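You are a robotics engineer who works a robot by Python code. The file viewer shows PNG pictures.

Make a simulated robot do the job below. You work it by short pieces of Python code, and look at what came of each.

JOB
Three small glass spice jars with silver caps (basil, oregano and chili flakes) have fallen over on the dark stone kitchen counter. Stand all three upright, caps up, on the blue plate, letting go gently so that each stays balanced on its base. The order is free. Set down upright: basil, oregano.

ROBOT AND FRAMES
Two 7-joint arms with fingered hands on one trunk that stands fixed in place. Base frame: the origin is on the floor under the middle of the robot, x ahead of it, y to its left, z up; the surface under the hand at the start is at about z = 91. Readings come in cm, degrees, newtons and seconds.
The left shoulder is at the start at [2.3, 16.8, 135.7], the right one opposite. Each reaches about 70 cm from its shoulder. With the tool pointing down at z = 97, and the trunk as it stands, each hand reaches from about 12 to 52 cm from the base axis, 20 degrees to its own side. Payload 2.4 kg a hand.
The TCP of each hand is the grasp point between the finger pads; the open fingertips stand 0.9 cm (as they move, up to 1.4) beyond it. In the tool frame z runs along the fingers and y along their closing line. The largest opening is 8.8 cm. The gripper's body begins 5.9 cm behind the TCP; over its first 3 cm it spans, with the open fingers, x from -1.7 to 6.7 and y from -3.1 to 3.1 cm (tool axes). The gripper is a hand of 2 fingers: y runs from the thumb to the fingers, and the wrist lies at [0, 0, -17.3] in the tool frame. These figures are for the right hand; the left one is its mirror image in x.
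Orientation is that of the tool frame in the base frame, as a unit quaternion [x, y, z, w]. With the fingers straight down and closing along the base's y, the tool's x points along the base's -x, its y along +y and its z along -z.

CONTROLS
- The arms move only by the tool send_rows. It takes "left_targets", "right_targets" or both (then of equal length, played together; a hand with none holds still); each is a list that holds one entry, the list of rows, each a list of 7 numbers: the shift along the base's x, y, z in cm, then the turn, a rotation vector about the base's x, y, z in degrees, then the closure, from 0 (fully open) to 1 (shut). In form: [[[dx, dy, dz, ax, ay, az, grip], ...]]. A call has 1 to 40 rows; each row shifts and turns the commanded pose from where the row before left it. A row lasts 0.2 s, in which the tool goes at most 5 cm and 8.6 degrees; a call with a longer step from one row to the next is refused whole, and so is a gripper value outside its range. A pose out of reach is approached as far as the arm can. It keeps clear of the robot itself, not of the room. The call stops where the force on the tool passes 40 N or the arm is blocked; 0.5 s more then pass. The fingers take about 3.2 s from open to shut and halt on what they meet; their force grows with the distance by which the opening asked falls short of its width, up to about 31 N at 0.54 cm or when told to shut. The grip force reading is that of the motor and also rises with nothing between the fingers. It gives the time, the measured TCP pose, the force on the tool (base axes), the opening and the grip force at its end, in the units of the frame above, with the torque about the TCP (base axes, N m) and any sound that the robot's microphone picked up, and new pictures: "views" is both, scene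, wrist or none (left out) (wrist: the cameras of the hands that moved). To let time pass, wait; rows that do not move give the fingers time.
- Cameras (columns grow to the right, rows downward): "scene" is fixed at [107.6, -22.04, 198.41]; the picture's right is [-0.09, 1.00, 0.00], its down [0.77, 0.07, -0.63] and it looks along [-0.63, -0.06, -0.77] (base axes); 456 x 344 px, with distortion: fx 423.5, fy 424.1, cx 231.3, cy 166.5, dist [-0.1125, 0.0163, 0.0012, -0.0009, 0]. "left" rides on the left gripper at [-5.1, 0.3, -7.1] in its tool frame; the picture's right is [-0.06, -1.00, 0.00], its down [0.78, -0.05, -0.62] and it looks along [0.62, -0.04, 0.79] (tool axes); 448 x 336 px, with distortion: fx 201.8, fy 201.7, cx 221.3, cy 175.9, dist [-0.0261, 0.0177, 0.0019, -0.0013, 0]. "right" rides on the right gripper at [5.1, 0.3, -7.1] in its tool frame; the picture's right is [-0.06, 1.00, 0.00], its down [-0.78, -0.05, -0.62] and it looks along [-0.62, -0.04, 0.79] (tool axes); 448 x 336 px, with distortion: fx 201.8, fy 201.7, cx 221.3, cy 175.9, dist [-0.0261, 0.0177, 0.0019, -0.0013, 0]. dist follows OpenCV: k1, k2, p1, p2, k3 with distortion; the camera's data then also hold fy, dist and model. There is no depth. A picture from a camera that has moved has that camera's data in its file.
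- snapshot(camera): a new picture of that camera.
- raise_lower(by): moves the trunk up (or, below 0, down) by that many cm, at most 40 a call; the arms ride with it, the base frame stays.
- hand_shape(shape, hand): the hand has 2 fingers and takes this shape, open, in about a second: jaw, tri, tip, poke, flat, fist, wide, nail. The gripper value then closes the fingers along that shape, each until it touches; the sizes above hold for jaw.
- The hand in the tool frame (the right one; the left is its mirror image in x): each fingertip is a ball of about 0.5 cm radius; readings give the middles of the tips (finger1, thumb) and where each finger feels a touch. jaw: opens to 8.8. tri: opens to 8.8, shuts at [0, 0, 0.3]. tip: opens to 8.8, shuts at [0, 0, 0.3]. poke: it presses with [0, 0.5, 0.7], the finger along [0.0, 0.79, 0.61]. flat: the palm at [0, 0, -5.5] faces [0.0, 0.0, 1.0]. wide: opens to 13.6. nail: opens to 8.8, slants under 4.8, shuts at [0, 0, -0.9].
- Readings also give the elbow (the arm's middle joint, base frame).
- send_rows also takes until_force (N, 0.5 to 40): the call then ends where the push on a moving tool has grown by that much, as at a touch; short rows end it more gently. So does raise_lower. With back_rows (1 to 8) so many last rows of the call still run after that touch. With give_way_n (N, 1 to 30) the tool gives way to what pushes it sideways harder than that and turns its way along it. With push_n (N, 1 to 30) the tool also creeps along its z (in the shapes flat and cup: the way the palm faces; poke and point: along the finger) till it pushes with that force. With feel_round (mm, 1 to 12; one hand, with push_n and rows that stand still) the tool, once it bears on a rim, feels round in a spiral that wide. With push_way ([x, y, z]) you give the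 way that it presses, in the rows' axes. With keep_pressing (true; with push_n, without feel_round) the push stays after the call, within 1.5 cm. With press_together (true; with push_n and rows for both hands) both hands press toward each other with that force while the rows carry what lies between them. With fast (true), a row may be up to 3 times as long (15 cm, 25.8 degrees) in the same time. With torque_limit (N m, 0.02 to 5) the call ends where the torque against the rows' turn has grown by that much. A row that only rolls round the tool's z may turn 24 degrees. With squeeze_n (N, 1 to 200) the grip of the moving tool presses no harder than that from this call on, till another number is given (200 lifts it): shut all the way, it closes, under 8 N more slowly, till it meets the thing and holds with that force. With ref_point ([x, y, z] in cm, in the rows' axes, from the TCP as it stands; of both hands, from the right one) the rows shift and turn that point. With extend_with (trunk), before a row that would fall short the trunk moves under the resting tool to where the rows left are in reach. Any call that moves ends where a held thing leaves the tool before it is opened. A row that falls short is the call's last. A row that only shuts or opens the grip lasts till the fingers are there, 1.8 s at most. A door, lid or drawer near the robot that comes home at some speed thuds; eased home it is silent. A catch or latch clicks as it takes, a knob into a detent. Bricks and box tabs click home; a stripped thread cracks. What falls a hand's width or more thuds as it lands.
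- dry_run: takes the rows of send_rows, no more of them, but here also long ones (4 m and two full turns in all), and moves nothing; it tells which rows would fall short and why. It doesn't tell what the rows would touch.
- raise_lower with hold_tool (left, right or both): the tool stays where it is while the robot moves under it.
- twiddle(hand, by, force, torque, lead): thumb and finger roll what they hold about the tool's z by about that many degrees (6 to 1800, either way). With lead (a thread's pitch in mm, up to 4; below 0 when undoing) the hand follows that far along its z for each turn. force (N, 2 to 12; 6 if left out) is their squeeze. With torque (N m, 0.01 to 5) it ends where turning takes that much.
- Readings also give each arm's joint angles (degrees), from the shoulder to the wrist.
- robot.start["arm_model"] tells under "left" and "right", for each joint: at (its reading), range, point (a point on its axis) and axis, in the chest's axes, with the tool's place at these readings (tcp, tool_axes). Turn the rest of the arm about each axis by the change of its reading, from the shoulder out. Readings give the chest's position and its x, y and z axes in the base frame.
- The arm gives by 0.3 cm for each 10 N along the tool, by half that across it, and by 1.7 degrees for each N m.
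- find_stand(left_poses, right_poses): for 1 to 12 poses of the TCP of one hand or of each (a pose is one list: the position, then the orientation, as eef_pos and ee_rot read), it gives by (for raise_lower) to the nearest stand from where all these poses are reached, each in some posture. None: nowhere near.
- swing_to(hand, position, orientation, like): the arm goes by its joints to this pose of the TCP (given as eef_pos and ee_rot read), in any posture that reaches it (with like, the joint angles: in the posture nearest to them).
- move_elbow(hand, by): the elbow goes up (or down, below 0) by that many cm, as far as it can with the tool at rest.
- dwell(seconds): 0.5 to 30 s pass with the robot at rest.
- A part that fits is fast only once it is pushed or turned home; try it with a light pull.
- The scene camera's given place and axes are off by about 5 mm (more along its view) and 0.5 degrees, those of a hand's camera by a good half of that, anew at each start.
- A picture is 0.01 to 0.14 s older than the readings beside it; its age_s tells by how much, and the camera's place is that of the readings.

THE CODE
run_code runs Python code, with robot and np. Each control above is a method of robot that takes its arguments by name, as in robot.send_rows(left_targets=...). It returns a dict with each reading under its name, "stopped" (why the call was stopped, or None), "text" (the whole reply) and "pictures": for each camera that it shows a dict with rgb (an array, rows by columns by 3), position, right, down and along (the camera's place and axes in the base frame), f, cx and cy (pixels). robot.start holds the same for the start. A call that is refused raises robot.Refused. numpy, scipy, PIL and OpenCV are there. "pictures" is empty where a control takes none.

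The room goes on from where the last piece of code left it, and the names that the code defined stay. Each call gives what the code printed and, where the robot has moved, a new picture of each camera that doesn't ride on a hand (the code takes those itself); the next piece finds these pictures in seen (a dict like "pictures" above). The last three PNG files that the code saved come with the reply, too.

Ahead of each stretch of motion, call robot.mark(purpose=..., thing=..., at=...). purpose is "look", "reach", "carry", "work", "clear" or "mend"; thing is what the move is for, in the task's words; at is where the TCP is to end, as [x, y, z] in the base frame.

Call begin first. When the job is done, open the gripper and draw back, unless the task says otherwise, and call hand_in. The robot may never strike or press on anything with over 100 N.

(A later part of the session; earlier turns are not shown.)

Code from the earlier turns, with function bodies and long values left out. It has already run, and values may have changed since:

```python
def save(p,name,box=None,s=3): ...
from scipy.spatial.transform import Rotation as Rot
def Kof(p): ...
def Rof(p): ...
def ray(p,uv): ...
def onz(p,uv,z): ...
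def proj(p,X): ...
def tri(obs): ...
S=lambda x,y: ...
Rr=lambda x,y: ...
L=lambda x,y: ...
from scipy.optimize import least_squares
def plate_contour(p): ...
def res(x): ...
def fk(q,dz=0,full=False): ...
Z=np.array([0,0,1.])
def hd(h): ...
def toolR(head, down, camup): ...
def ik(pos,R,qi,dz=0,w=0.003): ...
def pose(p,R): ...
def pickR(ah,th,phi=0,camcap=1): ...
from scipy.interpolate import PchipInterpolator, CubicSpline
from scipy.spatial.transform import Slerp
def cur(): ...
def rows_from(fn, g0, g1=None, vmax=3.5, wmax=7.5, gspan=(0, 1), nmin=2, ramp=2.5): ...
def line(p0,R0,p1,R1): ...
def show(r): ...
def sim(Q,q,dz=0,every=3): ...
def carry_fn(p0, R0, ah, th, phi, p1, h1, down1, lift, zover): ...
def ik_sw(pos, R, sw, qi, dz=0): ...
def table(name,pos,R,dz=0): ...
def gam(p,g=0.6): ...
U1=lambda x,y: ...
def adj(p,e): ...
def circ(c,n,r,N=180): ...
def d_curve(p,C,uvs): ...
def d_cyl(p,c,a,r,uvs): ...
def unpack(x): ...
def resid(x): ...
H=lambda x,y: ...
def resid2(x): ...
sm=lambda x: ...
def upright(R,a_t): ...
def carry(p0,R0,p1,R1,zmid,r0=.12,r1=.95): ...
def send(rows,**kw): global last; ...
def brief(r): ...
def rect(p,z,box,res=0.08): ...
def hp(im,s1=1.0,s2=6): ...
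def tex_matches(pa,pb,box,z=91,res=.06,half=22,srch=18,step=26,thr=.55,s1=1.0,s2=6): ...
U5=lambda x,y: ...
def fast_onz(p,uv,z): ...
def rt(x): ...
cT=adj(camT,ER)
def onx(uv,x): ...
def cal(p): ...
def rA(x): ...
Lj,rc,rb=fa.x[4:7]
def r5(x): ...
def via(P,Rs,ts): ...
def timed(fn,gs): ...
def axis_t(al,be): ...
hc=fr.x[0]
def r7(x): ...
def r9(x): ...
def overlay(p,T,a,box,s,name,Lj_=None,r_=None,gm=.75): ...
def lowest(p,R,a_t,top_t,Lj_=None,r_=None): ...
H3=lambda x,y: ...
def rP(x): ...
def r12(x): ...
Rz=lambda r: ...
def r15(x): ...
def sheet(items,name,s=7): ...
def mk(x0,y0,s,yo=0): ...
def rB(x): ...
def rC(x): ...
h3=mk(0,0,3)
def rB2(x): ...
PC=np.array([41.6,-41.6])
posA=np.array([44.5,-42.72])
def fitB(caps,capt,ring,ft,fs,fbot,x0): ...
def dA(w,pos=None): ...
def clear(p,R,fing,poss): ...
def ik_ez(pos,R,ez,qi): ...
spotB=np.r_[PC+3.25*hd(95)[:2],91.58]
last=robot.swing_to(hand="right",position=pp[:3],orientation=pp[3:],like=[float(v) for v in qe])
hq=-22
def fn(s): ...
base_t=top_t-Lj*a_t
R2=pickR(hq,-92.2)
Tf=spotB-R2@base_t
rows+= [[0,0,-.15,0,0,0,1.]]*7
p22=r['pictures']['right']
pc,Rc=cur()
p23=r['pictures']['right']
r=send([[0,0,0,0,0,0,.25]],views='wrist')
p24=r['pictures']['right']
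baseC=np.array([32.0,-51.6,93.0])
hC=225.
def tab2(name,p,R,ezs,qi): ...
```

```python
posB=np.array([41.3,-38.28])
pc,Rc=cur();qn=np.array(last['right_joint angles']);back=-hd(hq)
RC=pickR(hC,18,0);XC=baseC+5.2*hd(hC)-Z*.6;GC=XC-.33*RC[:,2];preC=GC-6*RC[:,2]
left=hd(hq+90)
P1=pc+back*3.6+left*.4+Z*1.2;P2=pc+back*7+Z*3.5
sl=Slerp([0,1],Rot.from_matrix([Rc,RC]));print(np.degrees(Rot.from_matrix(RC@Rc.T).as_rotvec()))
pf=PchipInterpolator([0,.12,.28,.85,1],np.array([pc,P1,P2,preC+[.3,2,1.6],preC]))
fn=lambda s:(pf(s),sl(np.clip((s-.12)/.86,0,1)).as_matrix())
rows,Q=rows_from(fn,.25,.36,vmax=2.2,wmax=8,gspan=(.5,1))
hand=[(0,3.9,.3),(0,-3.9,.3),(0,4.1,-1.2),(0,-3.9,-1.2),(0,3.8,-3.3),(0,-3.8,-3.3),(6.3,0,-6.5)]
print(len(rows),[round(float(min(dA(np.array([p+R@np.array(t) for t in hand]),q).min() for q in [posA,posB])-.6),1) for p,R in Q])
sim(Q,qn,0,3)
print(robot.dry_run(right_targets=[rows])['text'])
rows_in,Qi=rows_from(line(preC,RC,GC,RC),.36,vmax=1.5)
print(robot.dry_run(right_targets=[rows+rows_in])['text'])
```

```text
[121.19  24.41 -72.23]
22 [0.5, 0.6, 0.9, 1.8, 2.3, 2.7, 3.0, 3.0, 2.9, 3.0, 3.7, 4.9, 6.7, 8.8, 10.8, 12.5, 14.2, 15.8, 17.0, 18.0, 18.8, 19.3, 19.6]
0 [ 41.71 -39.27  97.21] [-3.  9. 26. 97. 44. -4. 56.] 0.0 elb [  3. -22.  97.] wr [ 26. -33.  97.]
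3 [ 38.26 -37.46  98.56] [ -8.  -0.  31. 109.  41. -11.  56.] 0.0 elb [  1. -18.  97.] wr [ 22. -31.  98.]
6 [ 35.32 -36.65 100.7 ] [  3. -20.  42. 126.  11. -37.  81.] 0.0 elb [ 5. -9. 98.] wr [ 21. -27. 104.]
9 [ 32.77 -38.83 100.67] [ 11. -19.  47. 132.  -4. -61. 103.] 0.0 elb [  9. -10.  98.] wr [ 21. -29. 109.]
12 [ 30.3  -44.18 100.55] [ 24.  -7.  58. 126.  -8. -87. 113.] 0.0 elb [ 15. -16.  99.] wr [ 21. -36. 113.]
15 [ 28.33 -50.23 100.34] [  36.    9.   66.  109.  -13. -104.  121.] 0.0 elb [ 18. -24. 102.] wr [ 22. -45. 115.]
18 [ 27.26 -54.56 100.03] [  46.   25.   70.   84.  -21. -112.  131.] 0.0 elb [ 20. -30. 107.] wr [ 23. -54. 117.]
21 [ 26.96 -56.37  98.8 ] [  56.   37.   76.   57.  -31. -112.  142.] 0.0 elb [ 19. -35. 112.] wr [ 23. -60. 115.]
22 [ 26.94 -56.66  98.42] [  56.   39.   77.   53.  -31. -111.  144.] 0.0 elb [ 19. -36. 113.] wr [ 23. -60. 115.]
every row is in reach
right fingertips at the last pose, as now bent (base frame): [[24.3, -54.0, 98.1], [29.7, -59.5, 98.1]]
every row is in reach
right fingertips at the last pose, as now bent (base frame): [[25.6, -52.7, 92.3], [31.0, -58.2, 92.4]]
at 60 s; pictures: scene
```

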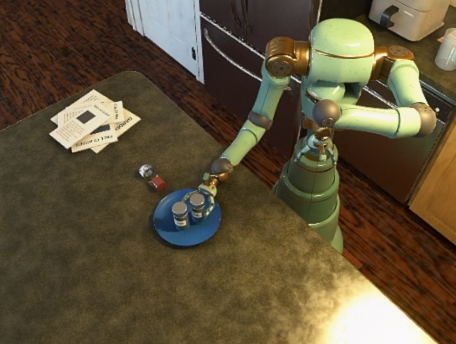

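```python
pf=PchipInterpolator([0,.11,.25,.5,.85,1],np.array([pc,P1,[35.6,-39.5,100.2],[31.5,-48.5,100.8],preC+[.4,.9,1.3],preC]))
fn=lambda s:(pf(s),sl(np.clip((s-.16)/.83,0,1)).as_matrix())
rows,Q=rows_from(fn,.25,.36,vmax=2.2,wmax=8,gspan=(.5,1))
cl=[round(float(min(dA(np.array([p+R@np.array(t) for t in hand]),q).min() for q in [posA,posB])-.6),1) for p,R in Q];print(len(rows),cl)
print([round(float(min((p+R@np.array(t))[2] for t in hand)),1) for p,R in Q])
sim(Q,qn,0,3)
d=robot.dry_run(right_targets=[rows+rows_in]);print(d['text'])
if d['text'].startswith('every') and min(cl)>=.45:
    robot.mark(purpose="reach",thing="chili flakes jar",at=[float(v) for v in GC])
    r=send(rows,views='wrist');p25=r['pictures']['right'];save(gam(p25,.75),'r.png',None,3)
```

```text
23 [0.5, 0.7, 1.1, 1.7, 1.6, 1.4, 1.3, 1.7, 2.9, 4.7, 6.7, 8.1, 9.3, 10.7, 12.1, 13.5, 14.8, 16.0, 17.0, 17.9, 18.5, 19.1, 19.4, 19.6]
[97.1, 97.2, 97.6, 98.5, 99.3, 99.5, 99.4, 99.2, 99.1, 98.9, 98.8, 98.7, 98.6, 98.5, 98.4, 98.3, 98.3, 98.3, 98.3, 98.4, 98.4, 98.3, 98.3, 98.1]
0 [ 41.71 -39.27  97.21] [-3.  9. 26. 97. 44. -4. 56.] 0.0 elb [  3. -22.  97.] wr [ 26. -33.  97.]
3 [ 38.19 -37.58  98.58] [ -9.   3.  29. 108.  42.  -9.  56.] 0.0 elb [ -0. -19.  97.] wr [ 22. -31.  98.]
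6 [ 35.17 -40.03 100.3 ] [  2. -13.  47. 120.  26. -34.  70.] 0.0 elb [  5. -13.  97.] wr [ 21. -31. 103.]
9 [ 32.87 -45.17 100.71] [ 17. -11.  59. 122.  11. -59.  87.] 0.0 elb [ 11. -14.  98.] wr [ 21. -35. 107.]
12 [ 30.89 -49.64 100.78] [ 29.  -1.  66. 116.  -2. -80. 101.] 0.0 elb [ 16. -19. 100.] wr [ 21. -40. 112.]
15 [ 28.95 -52.98 100.46] [ 39.  11.  69. 105. -13. -96. 112.] 0.0 elb [ 19. -24. 103.] wr [ 22. -46. 115.]
18 [ 27.54 -55.36  99.9 ] [  46.   23.   71.   87.  -22. -106.  124.] 0.0 elb [ 20. -30. 107.] wr [ 22. -53. 116.]
21 [ 27.01 -56.47  98.96] [  53.   35.   74.   63.  -28. -111.  139.] 0.0 elb [ 20. -34. 111.] wr [ 23. -59. 116.]
23 [ 26.94 -56.66  98.42] [  55.   39.   76.   53.  -29. -111.  145.] 0.0 elb [ 19. -36. 112.] wr [ 23. -60. 115.]
every row is in reach
right fingertips at the last pose, as now bent (base frame): [[25.6, -52.7, 92.3], [31.1, -58.2, 92.4]]
stopped: None
clock: 65.0
right_eef_pos: [27.0, -56.87, 98.46]
right_ee_rot: [-0.377, 0.913, 0.057, 0.142]
right_force: [0.5, -0.7, 0.0]
right_wrist_torque: [-0.01, 0.02, 0.02]
right_opening: 5.55
right_finger_force: 0.1
right_shape: jaw
right_fingertips: [[0.0, 3.28, 0.38], [0.03, -3.4, 0.4]]
right_joint angles: [52.5, 38.9, 73.2, 55.5, -24.3, -112.9, 146.1]
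right_elbow: [18.56, -35.52, 111.62]
right joints allow a turn about the tool's z of: [30.0, -350.0]
chest position: [1.4, -0.25, 123.6]
at 65 s; pictures: scene, r.png
```

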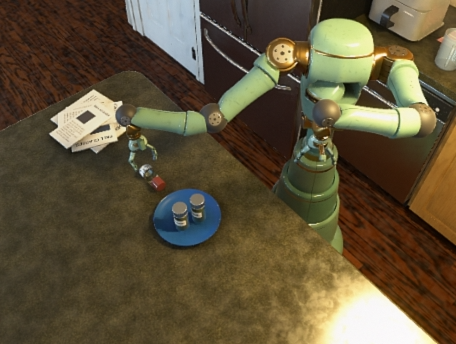

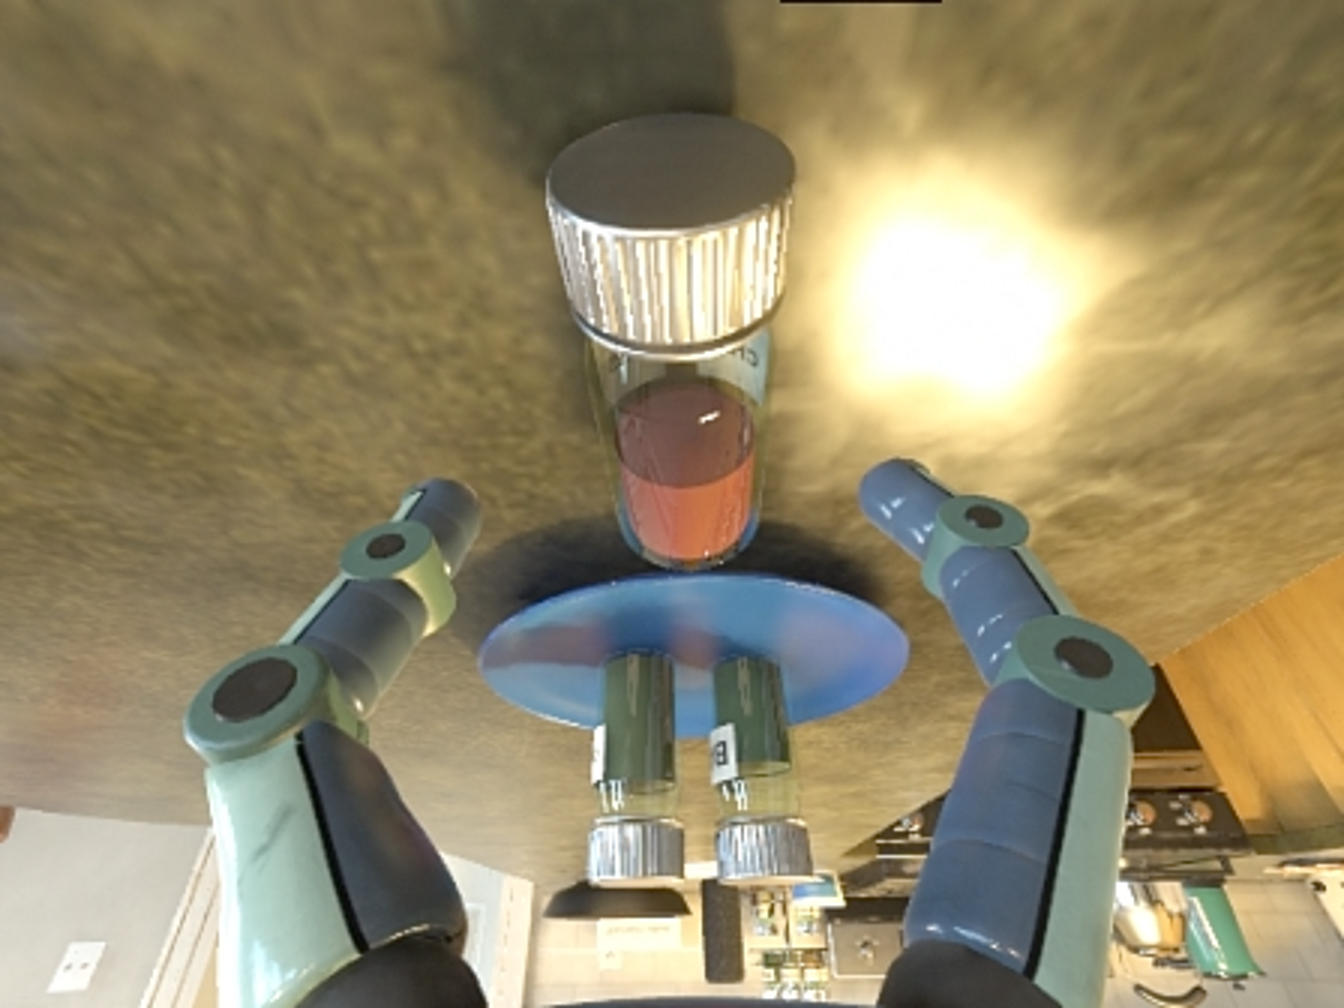

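```python
x25=fitB(h3([(550,230),(568,305),(795,200),(785,280)]),h3([(546,190),(570,148),(620,121),(680,113),(750,125),(794,165),(770,207),(660,235),(580,220)]),h3([(620,353),(675,362),(740,345)]),h3([(617,430),(640,390),(685,377),(730,392),(752,435),(730,474),(680,488),(640,477)]),h3([(627,510),(751,500)]),h3([(690,561)]),[6.5,0,4,18,0,6.4])
pc,Rc=cur();TC=pc+Rc@x25[:3];aC=Rc@axis_t(*x25[3:5]);print(TC,aC,TC-Lj*aC,np.degrees(np.arctan2(aC[1],aC[0]))%360)
hC=np.degrees(np.arctan2(aC[1],aC[0]))%360
XC=TC-4.55*aC;print(XC)
if abs(XC[2]-93)<.35 and abs(hC-225)<4:
    XC[2]=(XC[2]+93)/2-.5
    RC=pickR(hC,18,0);GC=XC-.35*RC[:,2]
    rows,Q=rows_from(line(pc,Rc,GC,RC),.36,.4,vmax=1.5)
    robot.mark(purpose="reach",thing="chili flakes jar",at=[float(v) for v in GC]);print(GC)
    r=send(rows,views='wrist');p26=r['pictures']['right'];save(gam(p26,.75),'r.png',None,3)
```

```text
[ 3.78  0.24  4.43 17.8  -0.62  6.16] 0.6516888237238311
[ 25.24 -58.3   93.1 ] [-0.7  -0.71  0.  ] [ 32.07 -51.36  93.06] 225.4634353156641
[ 28.43 -55.06  93.08]
[ 28.36 -55.14  92.87]
stopped: None
clock: 66.9
right_eef_pos: [28.24, -55.08, 92.74]
right_ee_rot: [-0.382, 0.91, 0.063, 0.146]
right_force: [-0.5, 0.1, -0.5]
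right_wrist_torque: [-0.03, -0.02, -0.02]
right_opening: 5.36
right_finger_force: 0.0
right_shape: jaw
right_fingertips: [[0.02, 3.02, 0.35], [-0.03, -3.19, 0.25]]
right_joint angles: [48.3, 34.5, 77.3, 52.6, -22.9, -105.2, 146.7]
right_elbow: [18.34, -34.25, 109.64]
right joints allow a turn about the tool's z of: [30.0, -350.0]
chest position: [1.41, -0.22, 123.6]
at 67 s; pictures: scene, r.png
```

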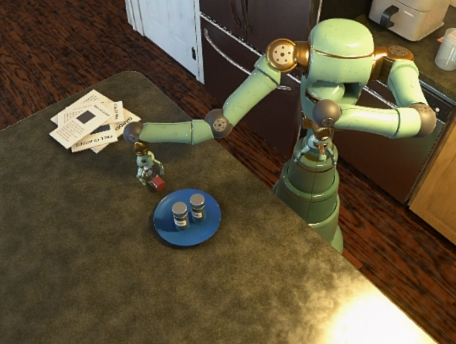

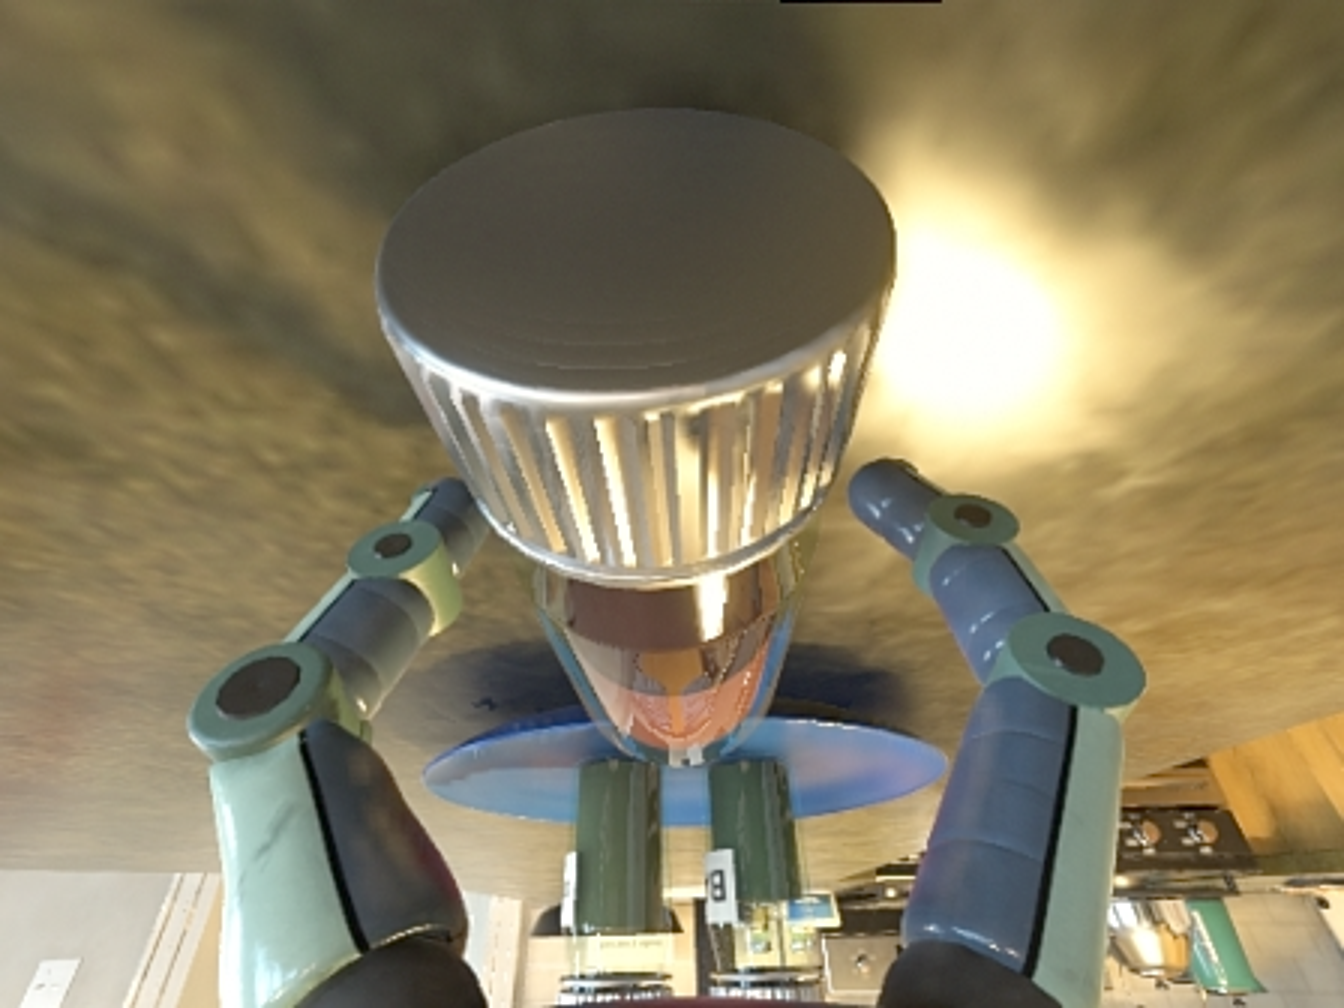

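```python
def fitC(caps,capt,ring,bs,bb,x0):
    def r(x):
        T=x[:3];a=axis_t(*x[3:5]);return np.r_[d_cyl(cT,T-a,a,rc,caps),d_curve(cT,circ(T,a,rc-.04),capt),d_curve(cT,circ(T-hc*a,a,rc-.05),ring),d_cyl(cT,T-7*a,a,2.06,bs),d_curve(cT,circ(T-(Lj-.25)*a,a,1.73),bb)]
    f=least_squares(r,x0[:5],loss='soft_l1');print(f.x,np.std(f.fun));return f.x
x26=fitC(h3([(410,385),(470,495),(880,320),(842,455)]),h3([(376,282),(400,210),(490,143),(660,107),(800,140),(875,190),(896,250),(860,322),(760,375),(610,402),(470,382)]),h3([(560,572),(660,588),(760,563)]),h3([(550,635),(600,730),(795,620),(765,710)]),h3([(685,750)]),[4.2,0,-1.6,18,0])
a_t=axis_t(*x26[3:5]);top_t=x26[:3].copy()
v=np.array([0,0,.33])-top_t;dv=v-a_t*(v@a_t);print('from top',-v@a_t,'tips past axis',dv)
if .45<dv[2]<.8:
    r=send([[0,0,0,0,0,0,1.]]*3,squeeze_n=9,views='wrist');p27=r['pictures']['right'];save(gam(p27,.75),'r.png',None,3)
```

```text
[ 4.14 -0.05 -1.59 18.24  0.1 ] 0.8725036567581649
from top 4.535425548827745 tips past axis [0.17 0.06 0.5 ]
stopped: None
clock: 68.6
right_eef_pos: [28.24, -55.08, 92.72]
right_ee_rot: [-0.382, 0.91, 0.063, 0.146]
right_force: [-0.3, 0.1, 0.0]
right_mean force: [-0.05, 0.02, 0.01]
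right_wrist_torque: [-0.01, -0.01, -0.03]
right_opening: 3.11
right_finger_force: 9.1
right_shape: jaw
right_fingertips: [[-0.03, 1.86, 0.28], [0.02, -2.23, 0.33]]
right_touch: [[-0.05, 1.7, 0.13], [-0.01, -1.88, 0.2]]
right_joint angles: [48.3, 34.4, 77.4, 52.7, -22.9, -105.2, 146.7]
right_elbow: [18.34, -34.25, 109.64]
right joints allow a turn about the tool's z of: [30.0, -350.0]
chest position: [1.42, -0.24, 123.6]
at 69 s; pictures: scene, r.png
```

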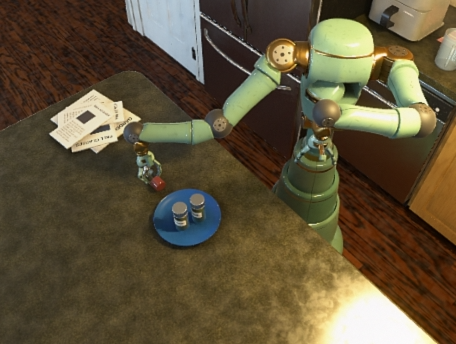

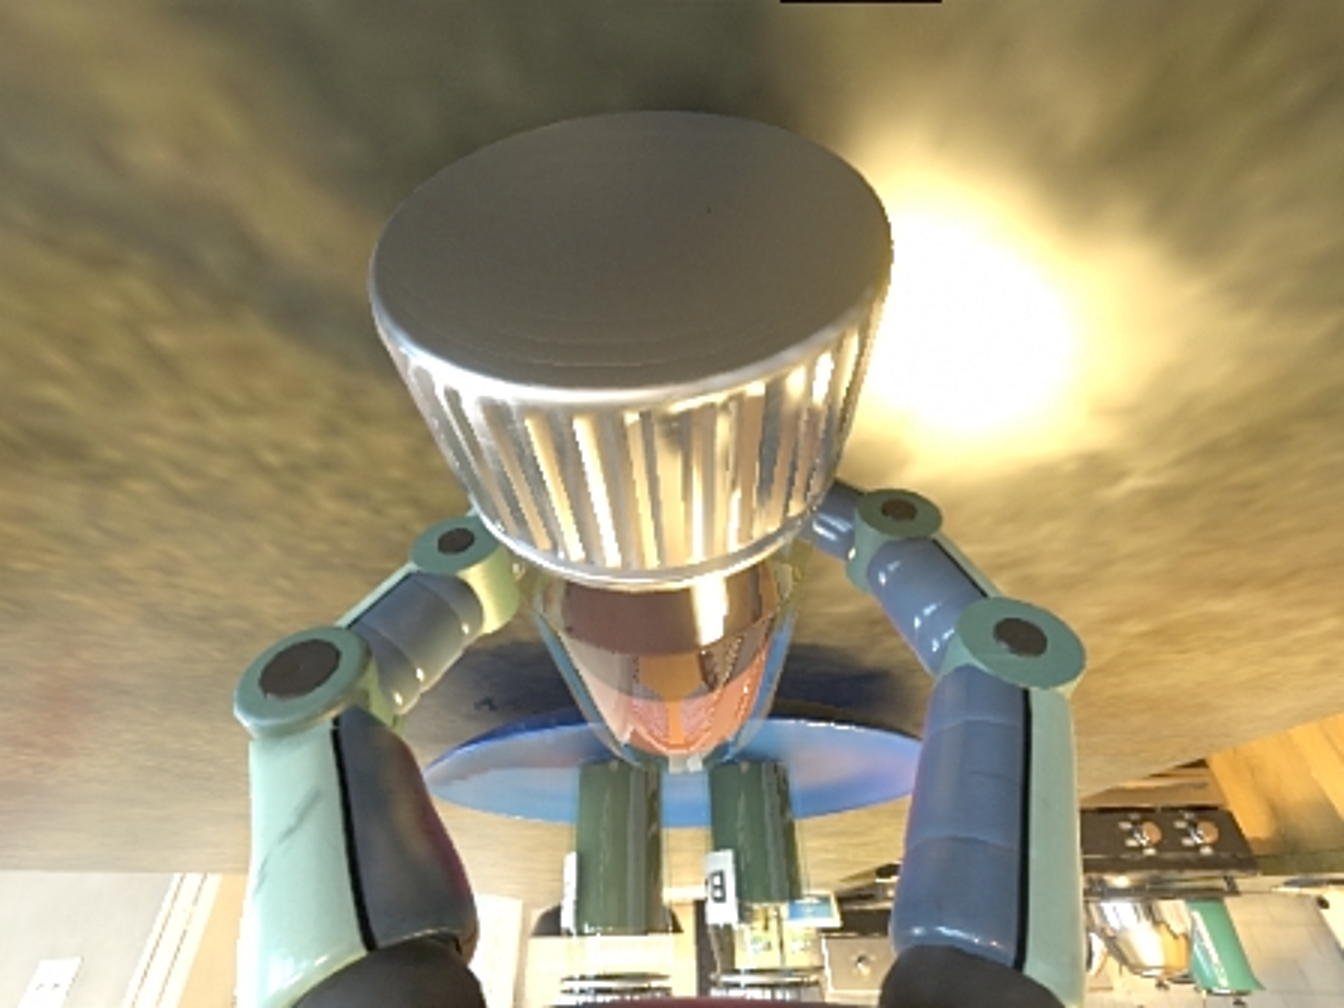

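```python
spotC=np.r_[PC+3.05*hd(217)[:2],91.6];hq=30
print(spotC,np.linalg.norm(spotC[:2]-posA),np.linalg.norm(spotC[:2]-posB))
robot.mark(purpose="carry",thing="chili flakes jar",at=[float(v) for v in spotC+[.2,.1,5.3]])
r=send([[x,x,z,0,0,0,1.] for x,z in [(0,.15),(0,.3),(0,.45),(.1,.55),(.15,.55),(.15,.4),(.1,.2)]],views='wrist');p28=r['pictures']['right'];save(gam(p28,.75),'r.png',None,3)
pc,Rc=cur();qn=np.array(last['right_joint angles'])
base_t=top_t-Lj*a_t
R2=upright(pickR(hq,-73),a_t);Tf=spotC-R2@base_t;T2=Tf+Z*1.8-.7*hd(hq)
sl=Slerp([0,1],Rot.from_matrix([Rc,R2]));print(np.degrees(Rot.from_matrix(R2@Rc.T).as_rotvec()))
pf=PchipInterpolator([0,.3,.75,.9,1],np.array([pc,[30.8,-51.8,98.6],Tf-5*hd(hq)+Z*3,Tf-2.5*hd(hq)+Z*2.8,T2]))
fn=lambda s:(pf(s),sl(np.clip(s/.85,0,1)).as_matrix())
rows,Q=rows_from(fn,1,vmax=1.2,wmax=7)
fingC=[(0,1.9,.3),(0,2.7,-1),(0,3.3,-3.1),(0,-2.2,.3),(0,-2.6,-1.2),(0,-3.4,-3.3),(6.3,0,-6.5)]
print(len(rows),[clear(p,R,fingC,[posA,posB]) for p,R in Q[::2]],clear(Tf,R2,fingC,[posA,posB]))
sim(Q,qn,0,3);print(robot.dry_run(right_targets=[rows])['text'])
```

```text
[ 39.16 -43.44  91.6 ] 5.383601205007838 5.580443966700925
stopped: None
clock: 70.6
right_eef_pos: [28.85, -54.62, 95.38]
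right_ee_rot: [-0.382, 0.91, 0.063, 0.146]
right_force: [0.2, 0.1, -1.0]
right_wrist_torque: [0.02, -0.04, 0.02]
right_opening: 3.11
right_finger_force: 9.3
right_shape: jaw
right_fingertips: [[-0.03, 1.86, 0.28], [0.02, -2.23, 0.33]]
right_touch: [[0.07, 1.71, 0.21], [0.07, -1.92, 0.24]]
right_joint angles: [50.7, 33.3, 75.0, 57.6, -24.0, -110.0, 146.9]
right_elbow: [19.14, -34.0, 109.97]
right joints allow a turn about the tool's z of: [30.0, -360.0]
chest position: [1.42, -0.24, 123.6]
[-94.99 -73.74 119.05]
29 [(12.1, 16.7, 93.5), (11.6, 16.2, 93.9), (10.9, 15.1, 94.6), (10.3, 14.0, 95.0), (10.0, 12.9, 95.2), (9.5, 11.9, 95.1), (8.9, 10.8, 94.8), (8.4, 9.9, 94.6), (7.8, 9.0, 94.4), (7.2, 8.0, 94.3), (6.5, 7.0, 94.2), (5.8, 6.1, 94.3), (5.0, 5.3, 94.4), (3.8, 4.2, 94.4), (2.2, 2.4, 93.6)] (1.3, 1.5, 91.6)
0 [ 28.85 -54.62  95.38] [  51.   34.   75.   55.  -24. -108.  148.] 0.0 elb [ 19. -34. 110.] wr [ 25. -59. 112.]
3 [ 29.24 -54.05  96.33] [  48.   29.   74.   67.  -19. -110.  136.] 0.0 elb [ 20. -32. 109.] wr [ 24. -56. 113.]
6 [ 29.89 -53.1   97.59] [  44.   23.   73.   81.  -10. -110.  119.] 0.0 elb [ 19. -30. 106.] wr [ 23. -54. 113.]
9 [ 30.63 -52.04  98.48] [  40.   19.   74.   89.    0. -108.  104.] 0.0 elb [ 19. -28. 105.] wr [ 21. -52. 113.]
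12 [ 31.44 -50.81  98.97] [  37.   16.   75.   94.   12. -106.   88.] 0.0 elb [ 18. -27. 103.] wr [ 20. -50. 112.]
15 [ 32.33 -49.36  99.39] [  33.   15.   76.   95.   25. -105.   72.] 0.0 elb [ 17. -26. 102.] wr [ 19. -50. 110.]
18 [ 33.31 -47.85  99.7 ] [  31.   14.   77.   93.   36. -105.   55.] 0.0 elb [ 16. -26. 101.] wr [ 19. -50. 108.]
21 [ 34.41 -46.49  99.88] [  29.   16.   75.   88.   46. -105.   37.] 0.0 elb [ 15. -27. 101.] wr [ 19. -51. 107.]
24 [ 35.68 -45.45  99.88] [  29.   20.   72.   79.   53. -106.   17.] 0.0 elb [ 15. -28. 102.] wr [ 21. -52. 106.]
27 [ 37.93 -44.22  99.38] [  30.   21.   68.   72.   55. -105.    7.] 0.0 elb [ 15. -29. 103.] wr [ 24. -52. 105.]
29 [ 38.78 -43.73  98.71] [  31.   20.   67.   71.   54. -103.    6.] 0.0 elb [ 16. -29. 103.] wr [ 25. -52. 104.]
every row is in reach
right fingertips at the last pose, as now bent (base frame): [[39.9, -45.1, 98.6], [37.9, -41.6, 98.6]]
at 71 s; pictures: scene, r.png
```

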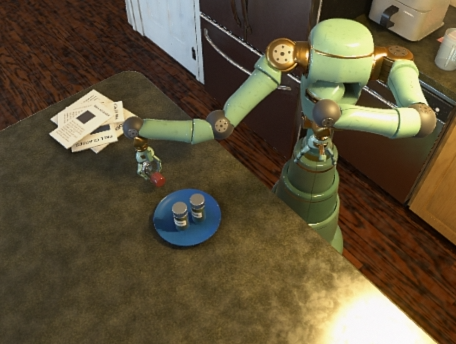

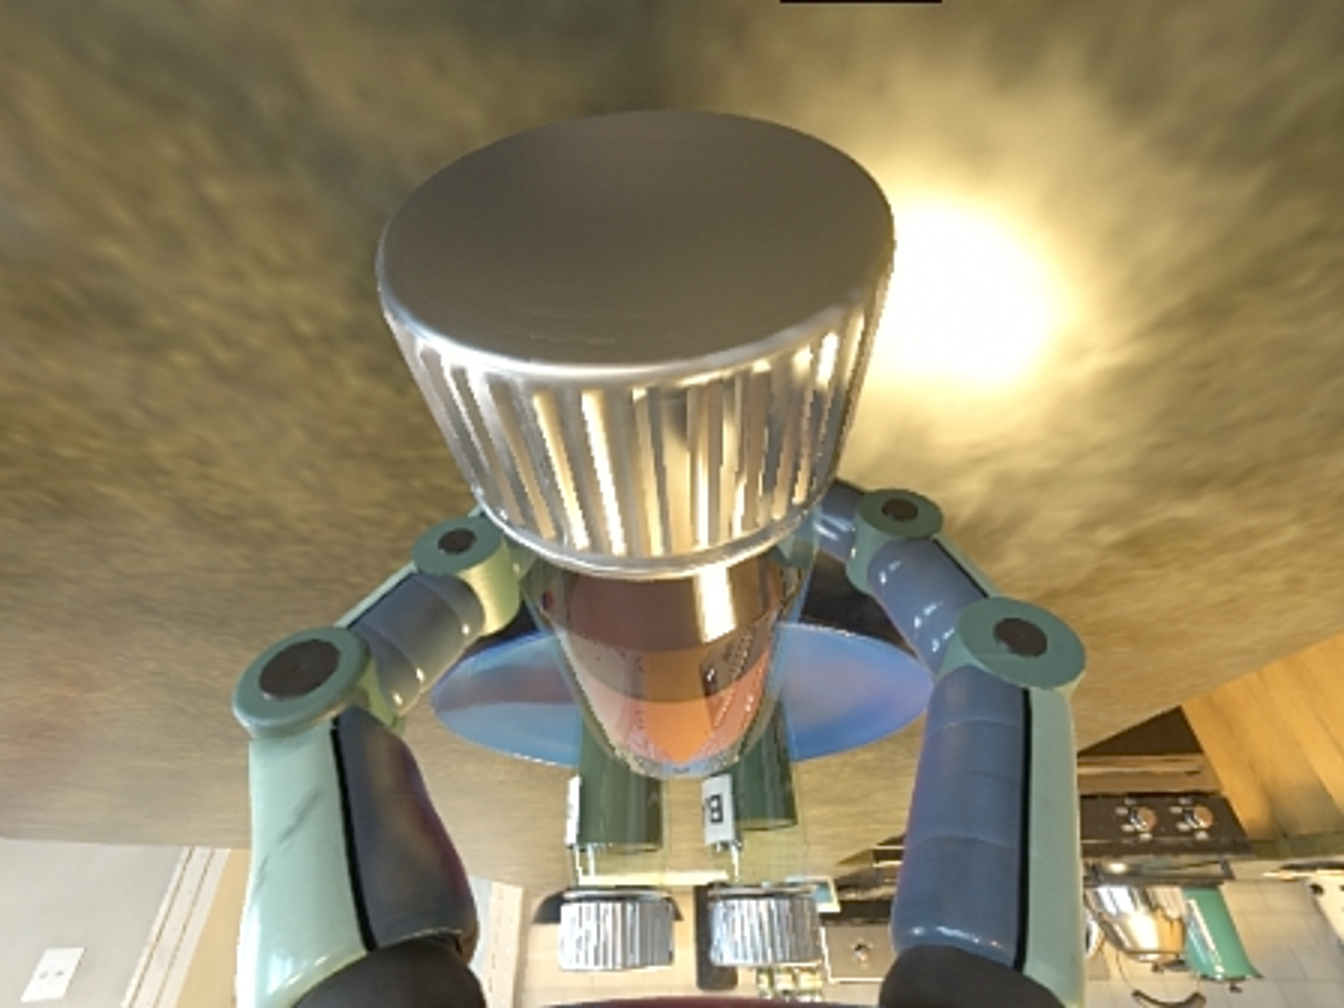

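```python
x28=fitC(h3([(410,365),(470,490),(882,310),(843,450)]),h3([(377,272),(402,205),(490,143),(660,110),(800,140),(873,187),(896,240),(860,303),(760,352),(610,378),(470,360)]),h3([(560,566),(660,581),(760,558)]),h3([(548,650),(590,735),(798,630),(770,720)]),h3([(685,763)]),x26)
a_t=axis_t(*x28[3:5]);top_t=x28[:3].copy();base_t=top_t-Lj*a_t
v=np.array([0,0,.31])-top_t;print(-v@a_t,v-a_t*(v@a_t))
R2=pickR(hq,-90+x28[3]-2);Tf=spotC-R2@base_t;T2=Tf+Z*2.3-2*hd(hq)
sl=Slerp([0,1],Rot.from_matrix([Rc,R2]));print(np.degrees(Rot.from_matrix(R2@Rc.T).as_rotvec()))
pf=PchipInterpolator([0,.3,.78,1],np.array([pc,[30.8,-51.8,98.4],Tf-5*hd(hq)+Z*2.9,T2]))
fn=lambda s:(pf(s),sl(np.clip(s/.97,0,1)).as_matrix())
rows,Q=rows_from(fn,1,vmax=1.2,wmax=8)
print(len(rows),[clear(p,R,fingC,[posA,posB]) for p,R in Q[::2]])
d=robot.dry_run(right_targets=[rows]);print(d['text'])
if d['text'].startswith('every'):
    robot.mark(purpose="carry",thing="chili flakes jar",at=[float(v) for v in Tf])
    r=send(rows,views='both');p29=r['pictures']['right'];save(gam(p29,.75),'r.png',None,3);save(r['pictures']['scene'],'s.png',(125,150,235,255),9)
```

```text
[ 4.19 -0.04 -1.5  15.85  0.24] 0.7855750896286915
4.528389670318786 [0.16 0.06 0.58]
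[-98.67 -76.73 114.59]
24 [(12.1, 16.7, 93.4), (11.5, 16.0, 94.1), (10.6, 14.7, 95.1), (9.9, 13.3, 95.5), (9.3, 12.0, 95.4), (8.5, 10.6, 95.1), (7.7, 9.4, 94.8), (6.9, 8.3, 94.6), (6.2, 7.0, 94.3), (5.4, 5.9, 94.2), (4.5, 5.0, 94.1), (3.7, 4.1, 94.0), (3.1, 3.5, 93.8)]
every row is in reach
right fingertips at the last pose, as now bent (base frame): [[38.7, -45.9, 99.1], [36.6, -42.3, 99.1]]
stopped: None
clock: 75.9
right_eef_pos: [37.51, -44.48, 99.25]
right_ee_rot: [0.76, 0.204, 0.596, -0.159]
right_force: [0.4, 0.1, 0.4]
right_wrist_torque: [-0.02, 0.01, -0.01]
right_opening: 3.03
right_finger_force: 9.2
right_shape: jaw
right_fingertips: [[-0.03, 1.86, 0.28], [0.02, -2.23, 0.33]]
right_touch: [[-0.11, 1.73, 0.19], [0.02, -1.97, 0.12]]
right_joint angles: [24.2, 22.6, 65.1, 71.7, 66.8, -101.0, 8.2]
right_elbow: [13.04, -29.59, 101.42]
right joints allow a turn about the tool's z of: [170.0, -180.0]
chest position: [1.4, -0.2, 123.57]
at 76 s; pictures: scene, r.png, s.png
```

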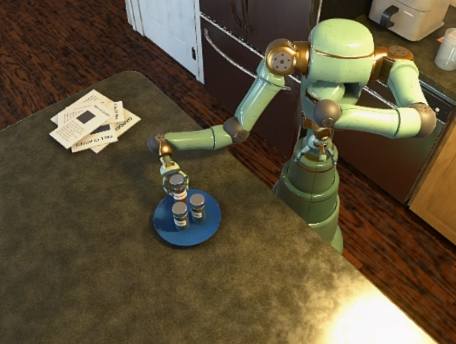

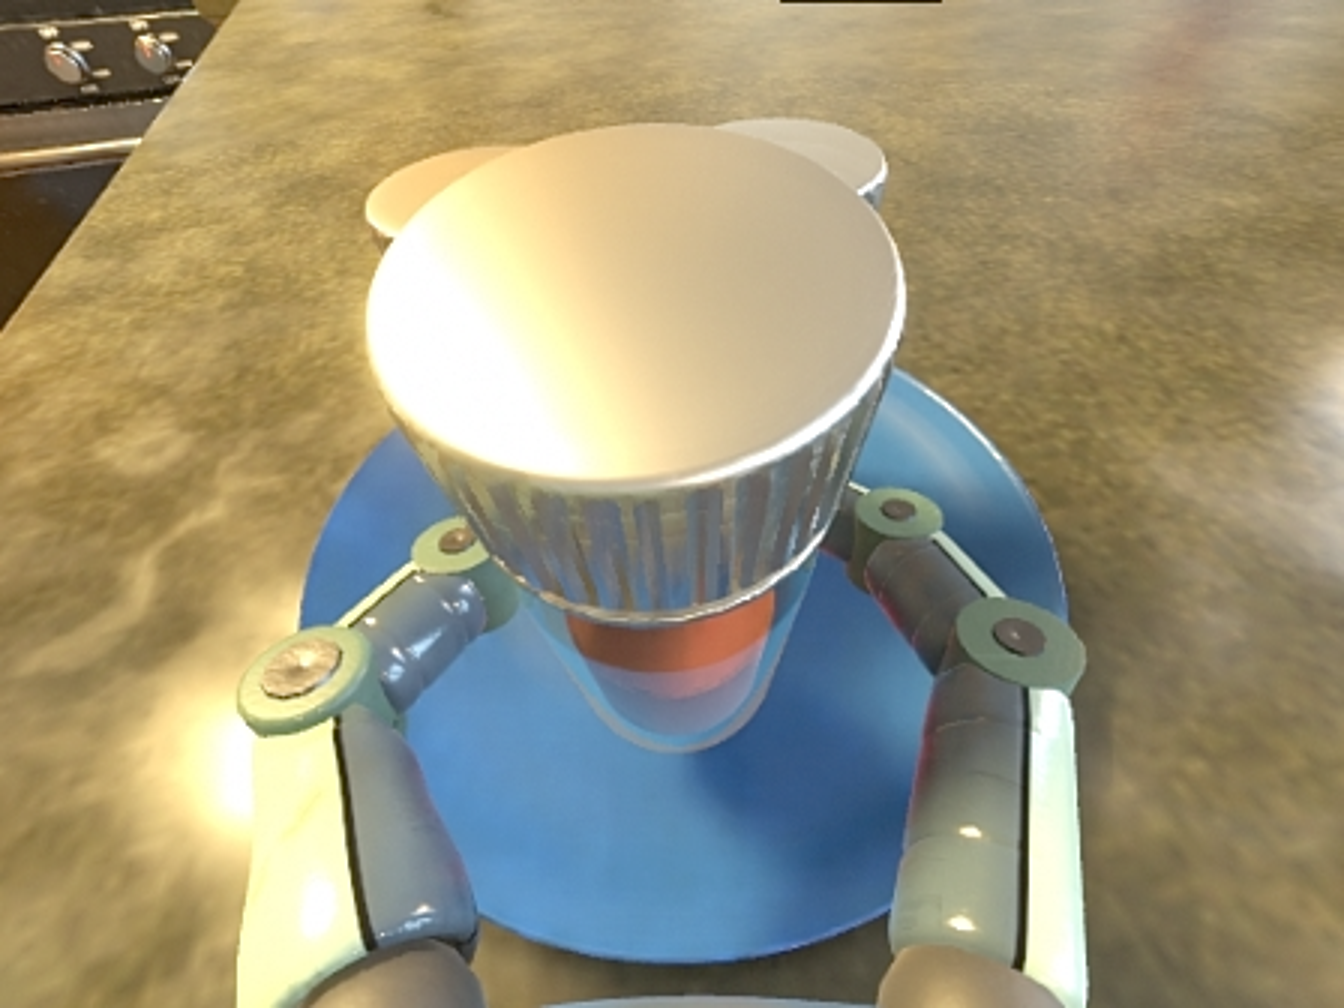

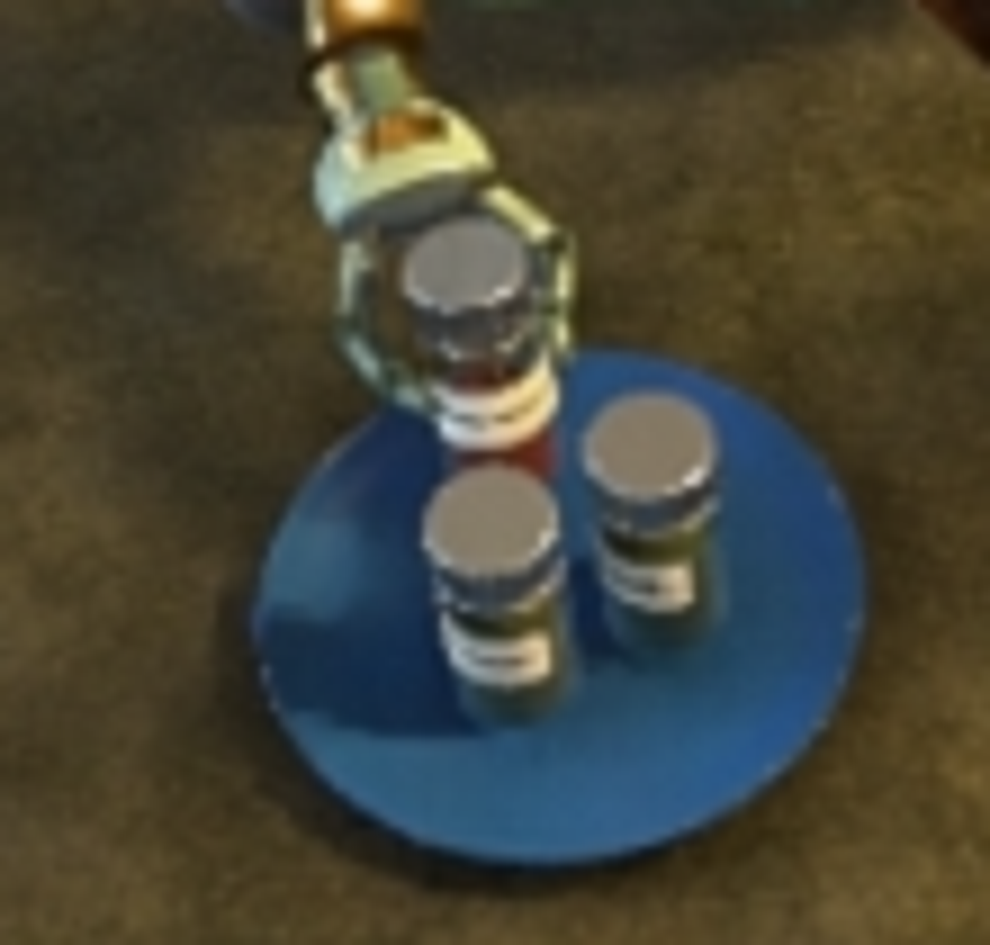

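```python
x29=fitC(h3([(410,440),(470,530),(887,385),(850,480)]),h3([(367,322),(393,240),(490,162),(650,123),(790,152),(872,210),(907,295),(875,385),(780,457),(615,495),(480,467),(400,415)]),h3([(560,612),(655,630),(760,598)]),h3([(545,645),(590,710),(800,600),(768,690)]),h3([(680,738)]),x28)
a_t=axis_t(*x29[3:5]);top_t=x29[:3].copy();base_t=top_t-Lj*a_t
v=np.array([0,0,.31])-top_t;print(-v@a_t,v-a_t*(v@a_t))
pc,Rc=cur();print(Rc@a_t,pc+Rc@base_t);c29=cal(p29)
rim29=h3([(392,433),(340,497),(302,600),(480,917),(570,950),(680,963),(790,950),(885,912),(1068,610),(1040,510),(990,440),(910,376)])
print('plate',least_squares(lambda x:d_curve(c29,circ(x,Z,9.83),rim29),[41.6,-41.6,93]).x)
for n,q,l in [('B',posB,[(366,210),(385,178),(440,153),(500,146),(380,232)]),('A',posA,[(730,124),(790,118),(850,128),(886,160),(870,188)])]:
    print(n,least_squares(lambda x:d_curve(c29,circ(np.r_[x,101.33],Z,2.03),h3(l)),q).x)
R2=upright(Rc,a_t);Tf=spotC-R2@base_t;print(Tf,clear(Tf,R2,fingC,[posA,posB]),clear(Tf,R2,[(0,y,.33) for y in np.linspace(-3.5,3.5,15)],[posA,posB]))
```

```text
[ 3.9  -0.05 -2.03 22.74  0.43] 0.41388094523144264
4.504001380606992 [0.25 0.08 0.6 ]
[-0.13 -0.08  0.99] [ 37.86 -44.15  93.9 ]
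plate [ 41.57 -41.6   92.91]
B [ 40.92 -38.56]
A [ 43.85 -42.71]
[ 39.52 -43.32  96.95] (1.3, 1.3, 91.6) (1.3, 1.1, 91.6)
at 76 s; pictures: none, as the robot has not moved
```

```python
spotC=np.r_[PC+3.1*hd(217)[:2],91.6];Tf=spotC-R2@base_t
rows,Q=rows_from(line(pc,Rc,Tf+Z*.55,R2),1,vmax=.5,ramp=1)
rows+=[[0,0,-.15,0,0,0,1.]]*7
print([clear(p,R,fingC,[posA,posB]) for p,R in Q])
d=robot.dry_run(right_targets=[rows]);print(d['text'])
if d['text'].startswith('every'):
    robot.mark(purpose="carry",thing="chili flakes jar",at=[float(v) for v in Tf])
    r=send(rows,until_force=2,views='both');p30=r['pictures']['right'];save(gam(p30,.75),'r.png',None,3);save(r['pictures']['scene'],'s.png',(125,150,235,255),9)
    pc,Rc=cur();print(pc+Rc@base_t,Rc@a_t)
```

```text
[(2.7, 3.6, 93.6), (2.5, 3.3, 93.4), (2.3, 3.0, 93.2), (2.1, 2.6, 93.0), (1.9, 2.3, 92.7), (1.7, 1.9, 92.5), (1.4, 1.6, 92.3), (1.3, 1.4, 92.2)]
every row is in reach
right fingertips at the last pose, as now bent (base frame): [[40.7, -44.7, 96.3], [38.6, -41.2, 96.3]]
stopped: stopped in row 13 (right hand): the force on the tool changed by as much as was asked; the commanded pose now lies on the row's line, as far along as the tool got
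clock: 79.0
right_eef_pos: [39.49, -43.27, 96.88]
right_ee_rot: [0.803, 0.218, 0.535, -0.142]
right_force: [-0.4, 0.6, 1.6]
right_wrist_torque: [-0.02, 0.01, 0.02]
right_opening: 3.03
right_finger_force: 8.7
right_shape: jaw
right_fingertips: [[-0.03, 1.86, 0.28], [0.02, -2.23, 0.33]]
right_touch: [[0.02, 1.73, 0.23], [0.11, -1.87, 0.24]]
right_joint angles: [24.5, 22.0, 58.7, 71.2, 59.8, -96.4, 8.7]
right_elbow: [13.32, -29.02, 101.77]
right joints allow a turn about the tool's z of: [220.0, -180.0]
chest position: [1.4, -0.09, 123.56]
stopped in row 13 (right hand): the force on the tool changed by as much as was asked; the commanded pose now lies on the row's line, as far along as the tool got
[ 39.13 -43.37  91.53] [ 0. -0.  1.]
at 79 s; pictures: scene, r.png, s.png
```

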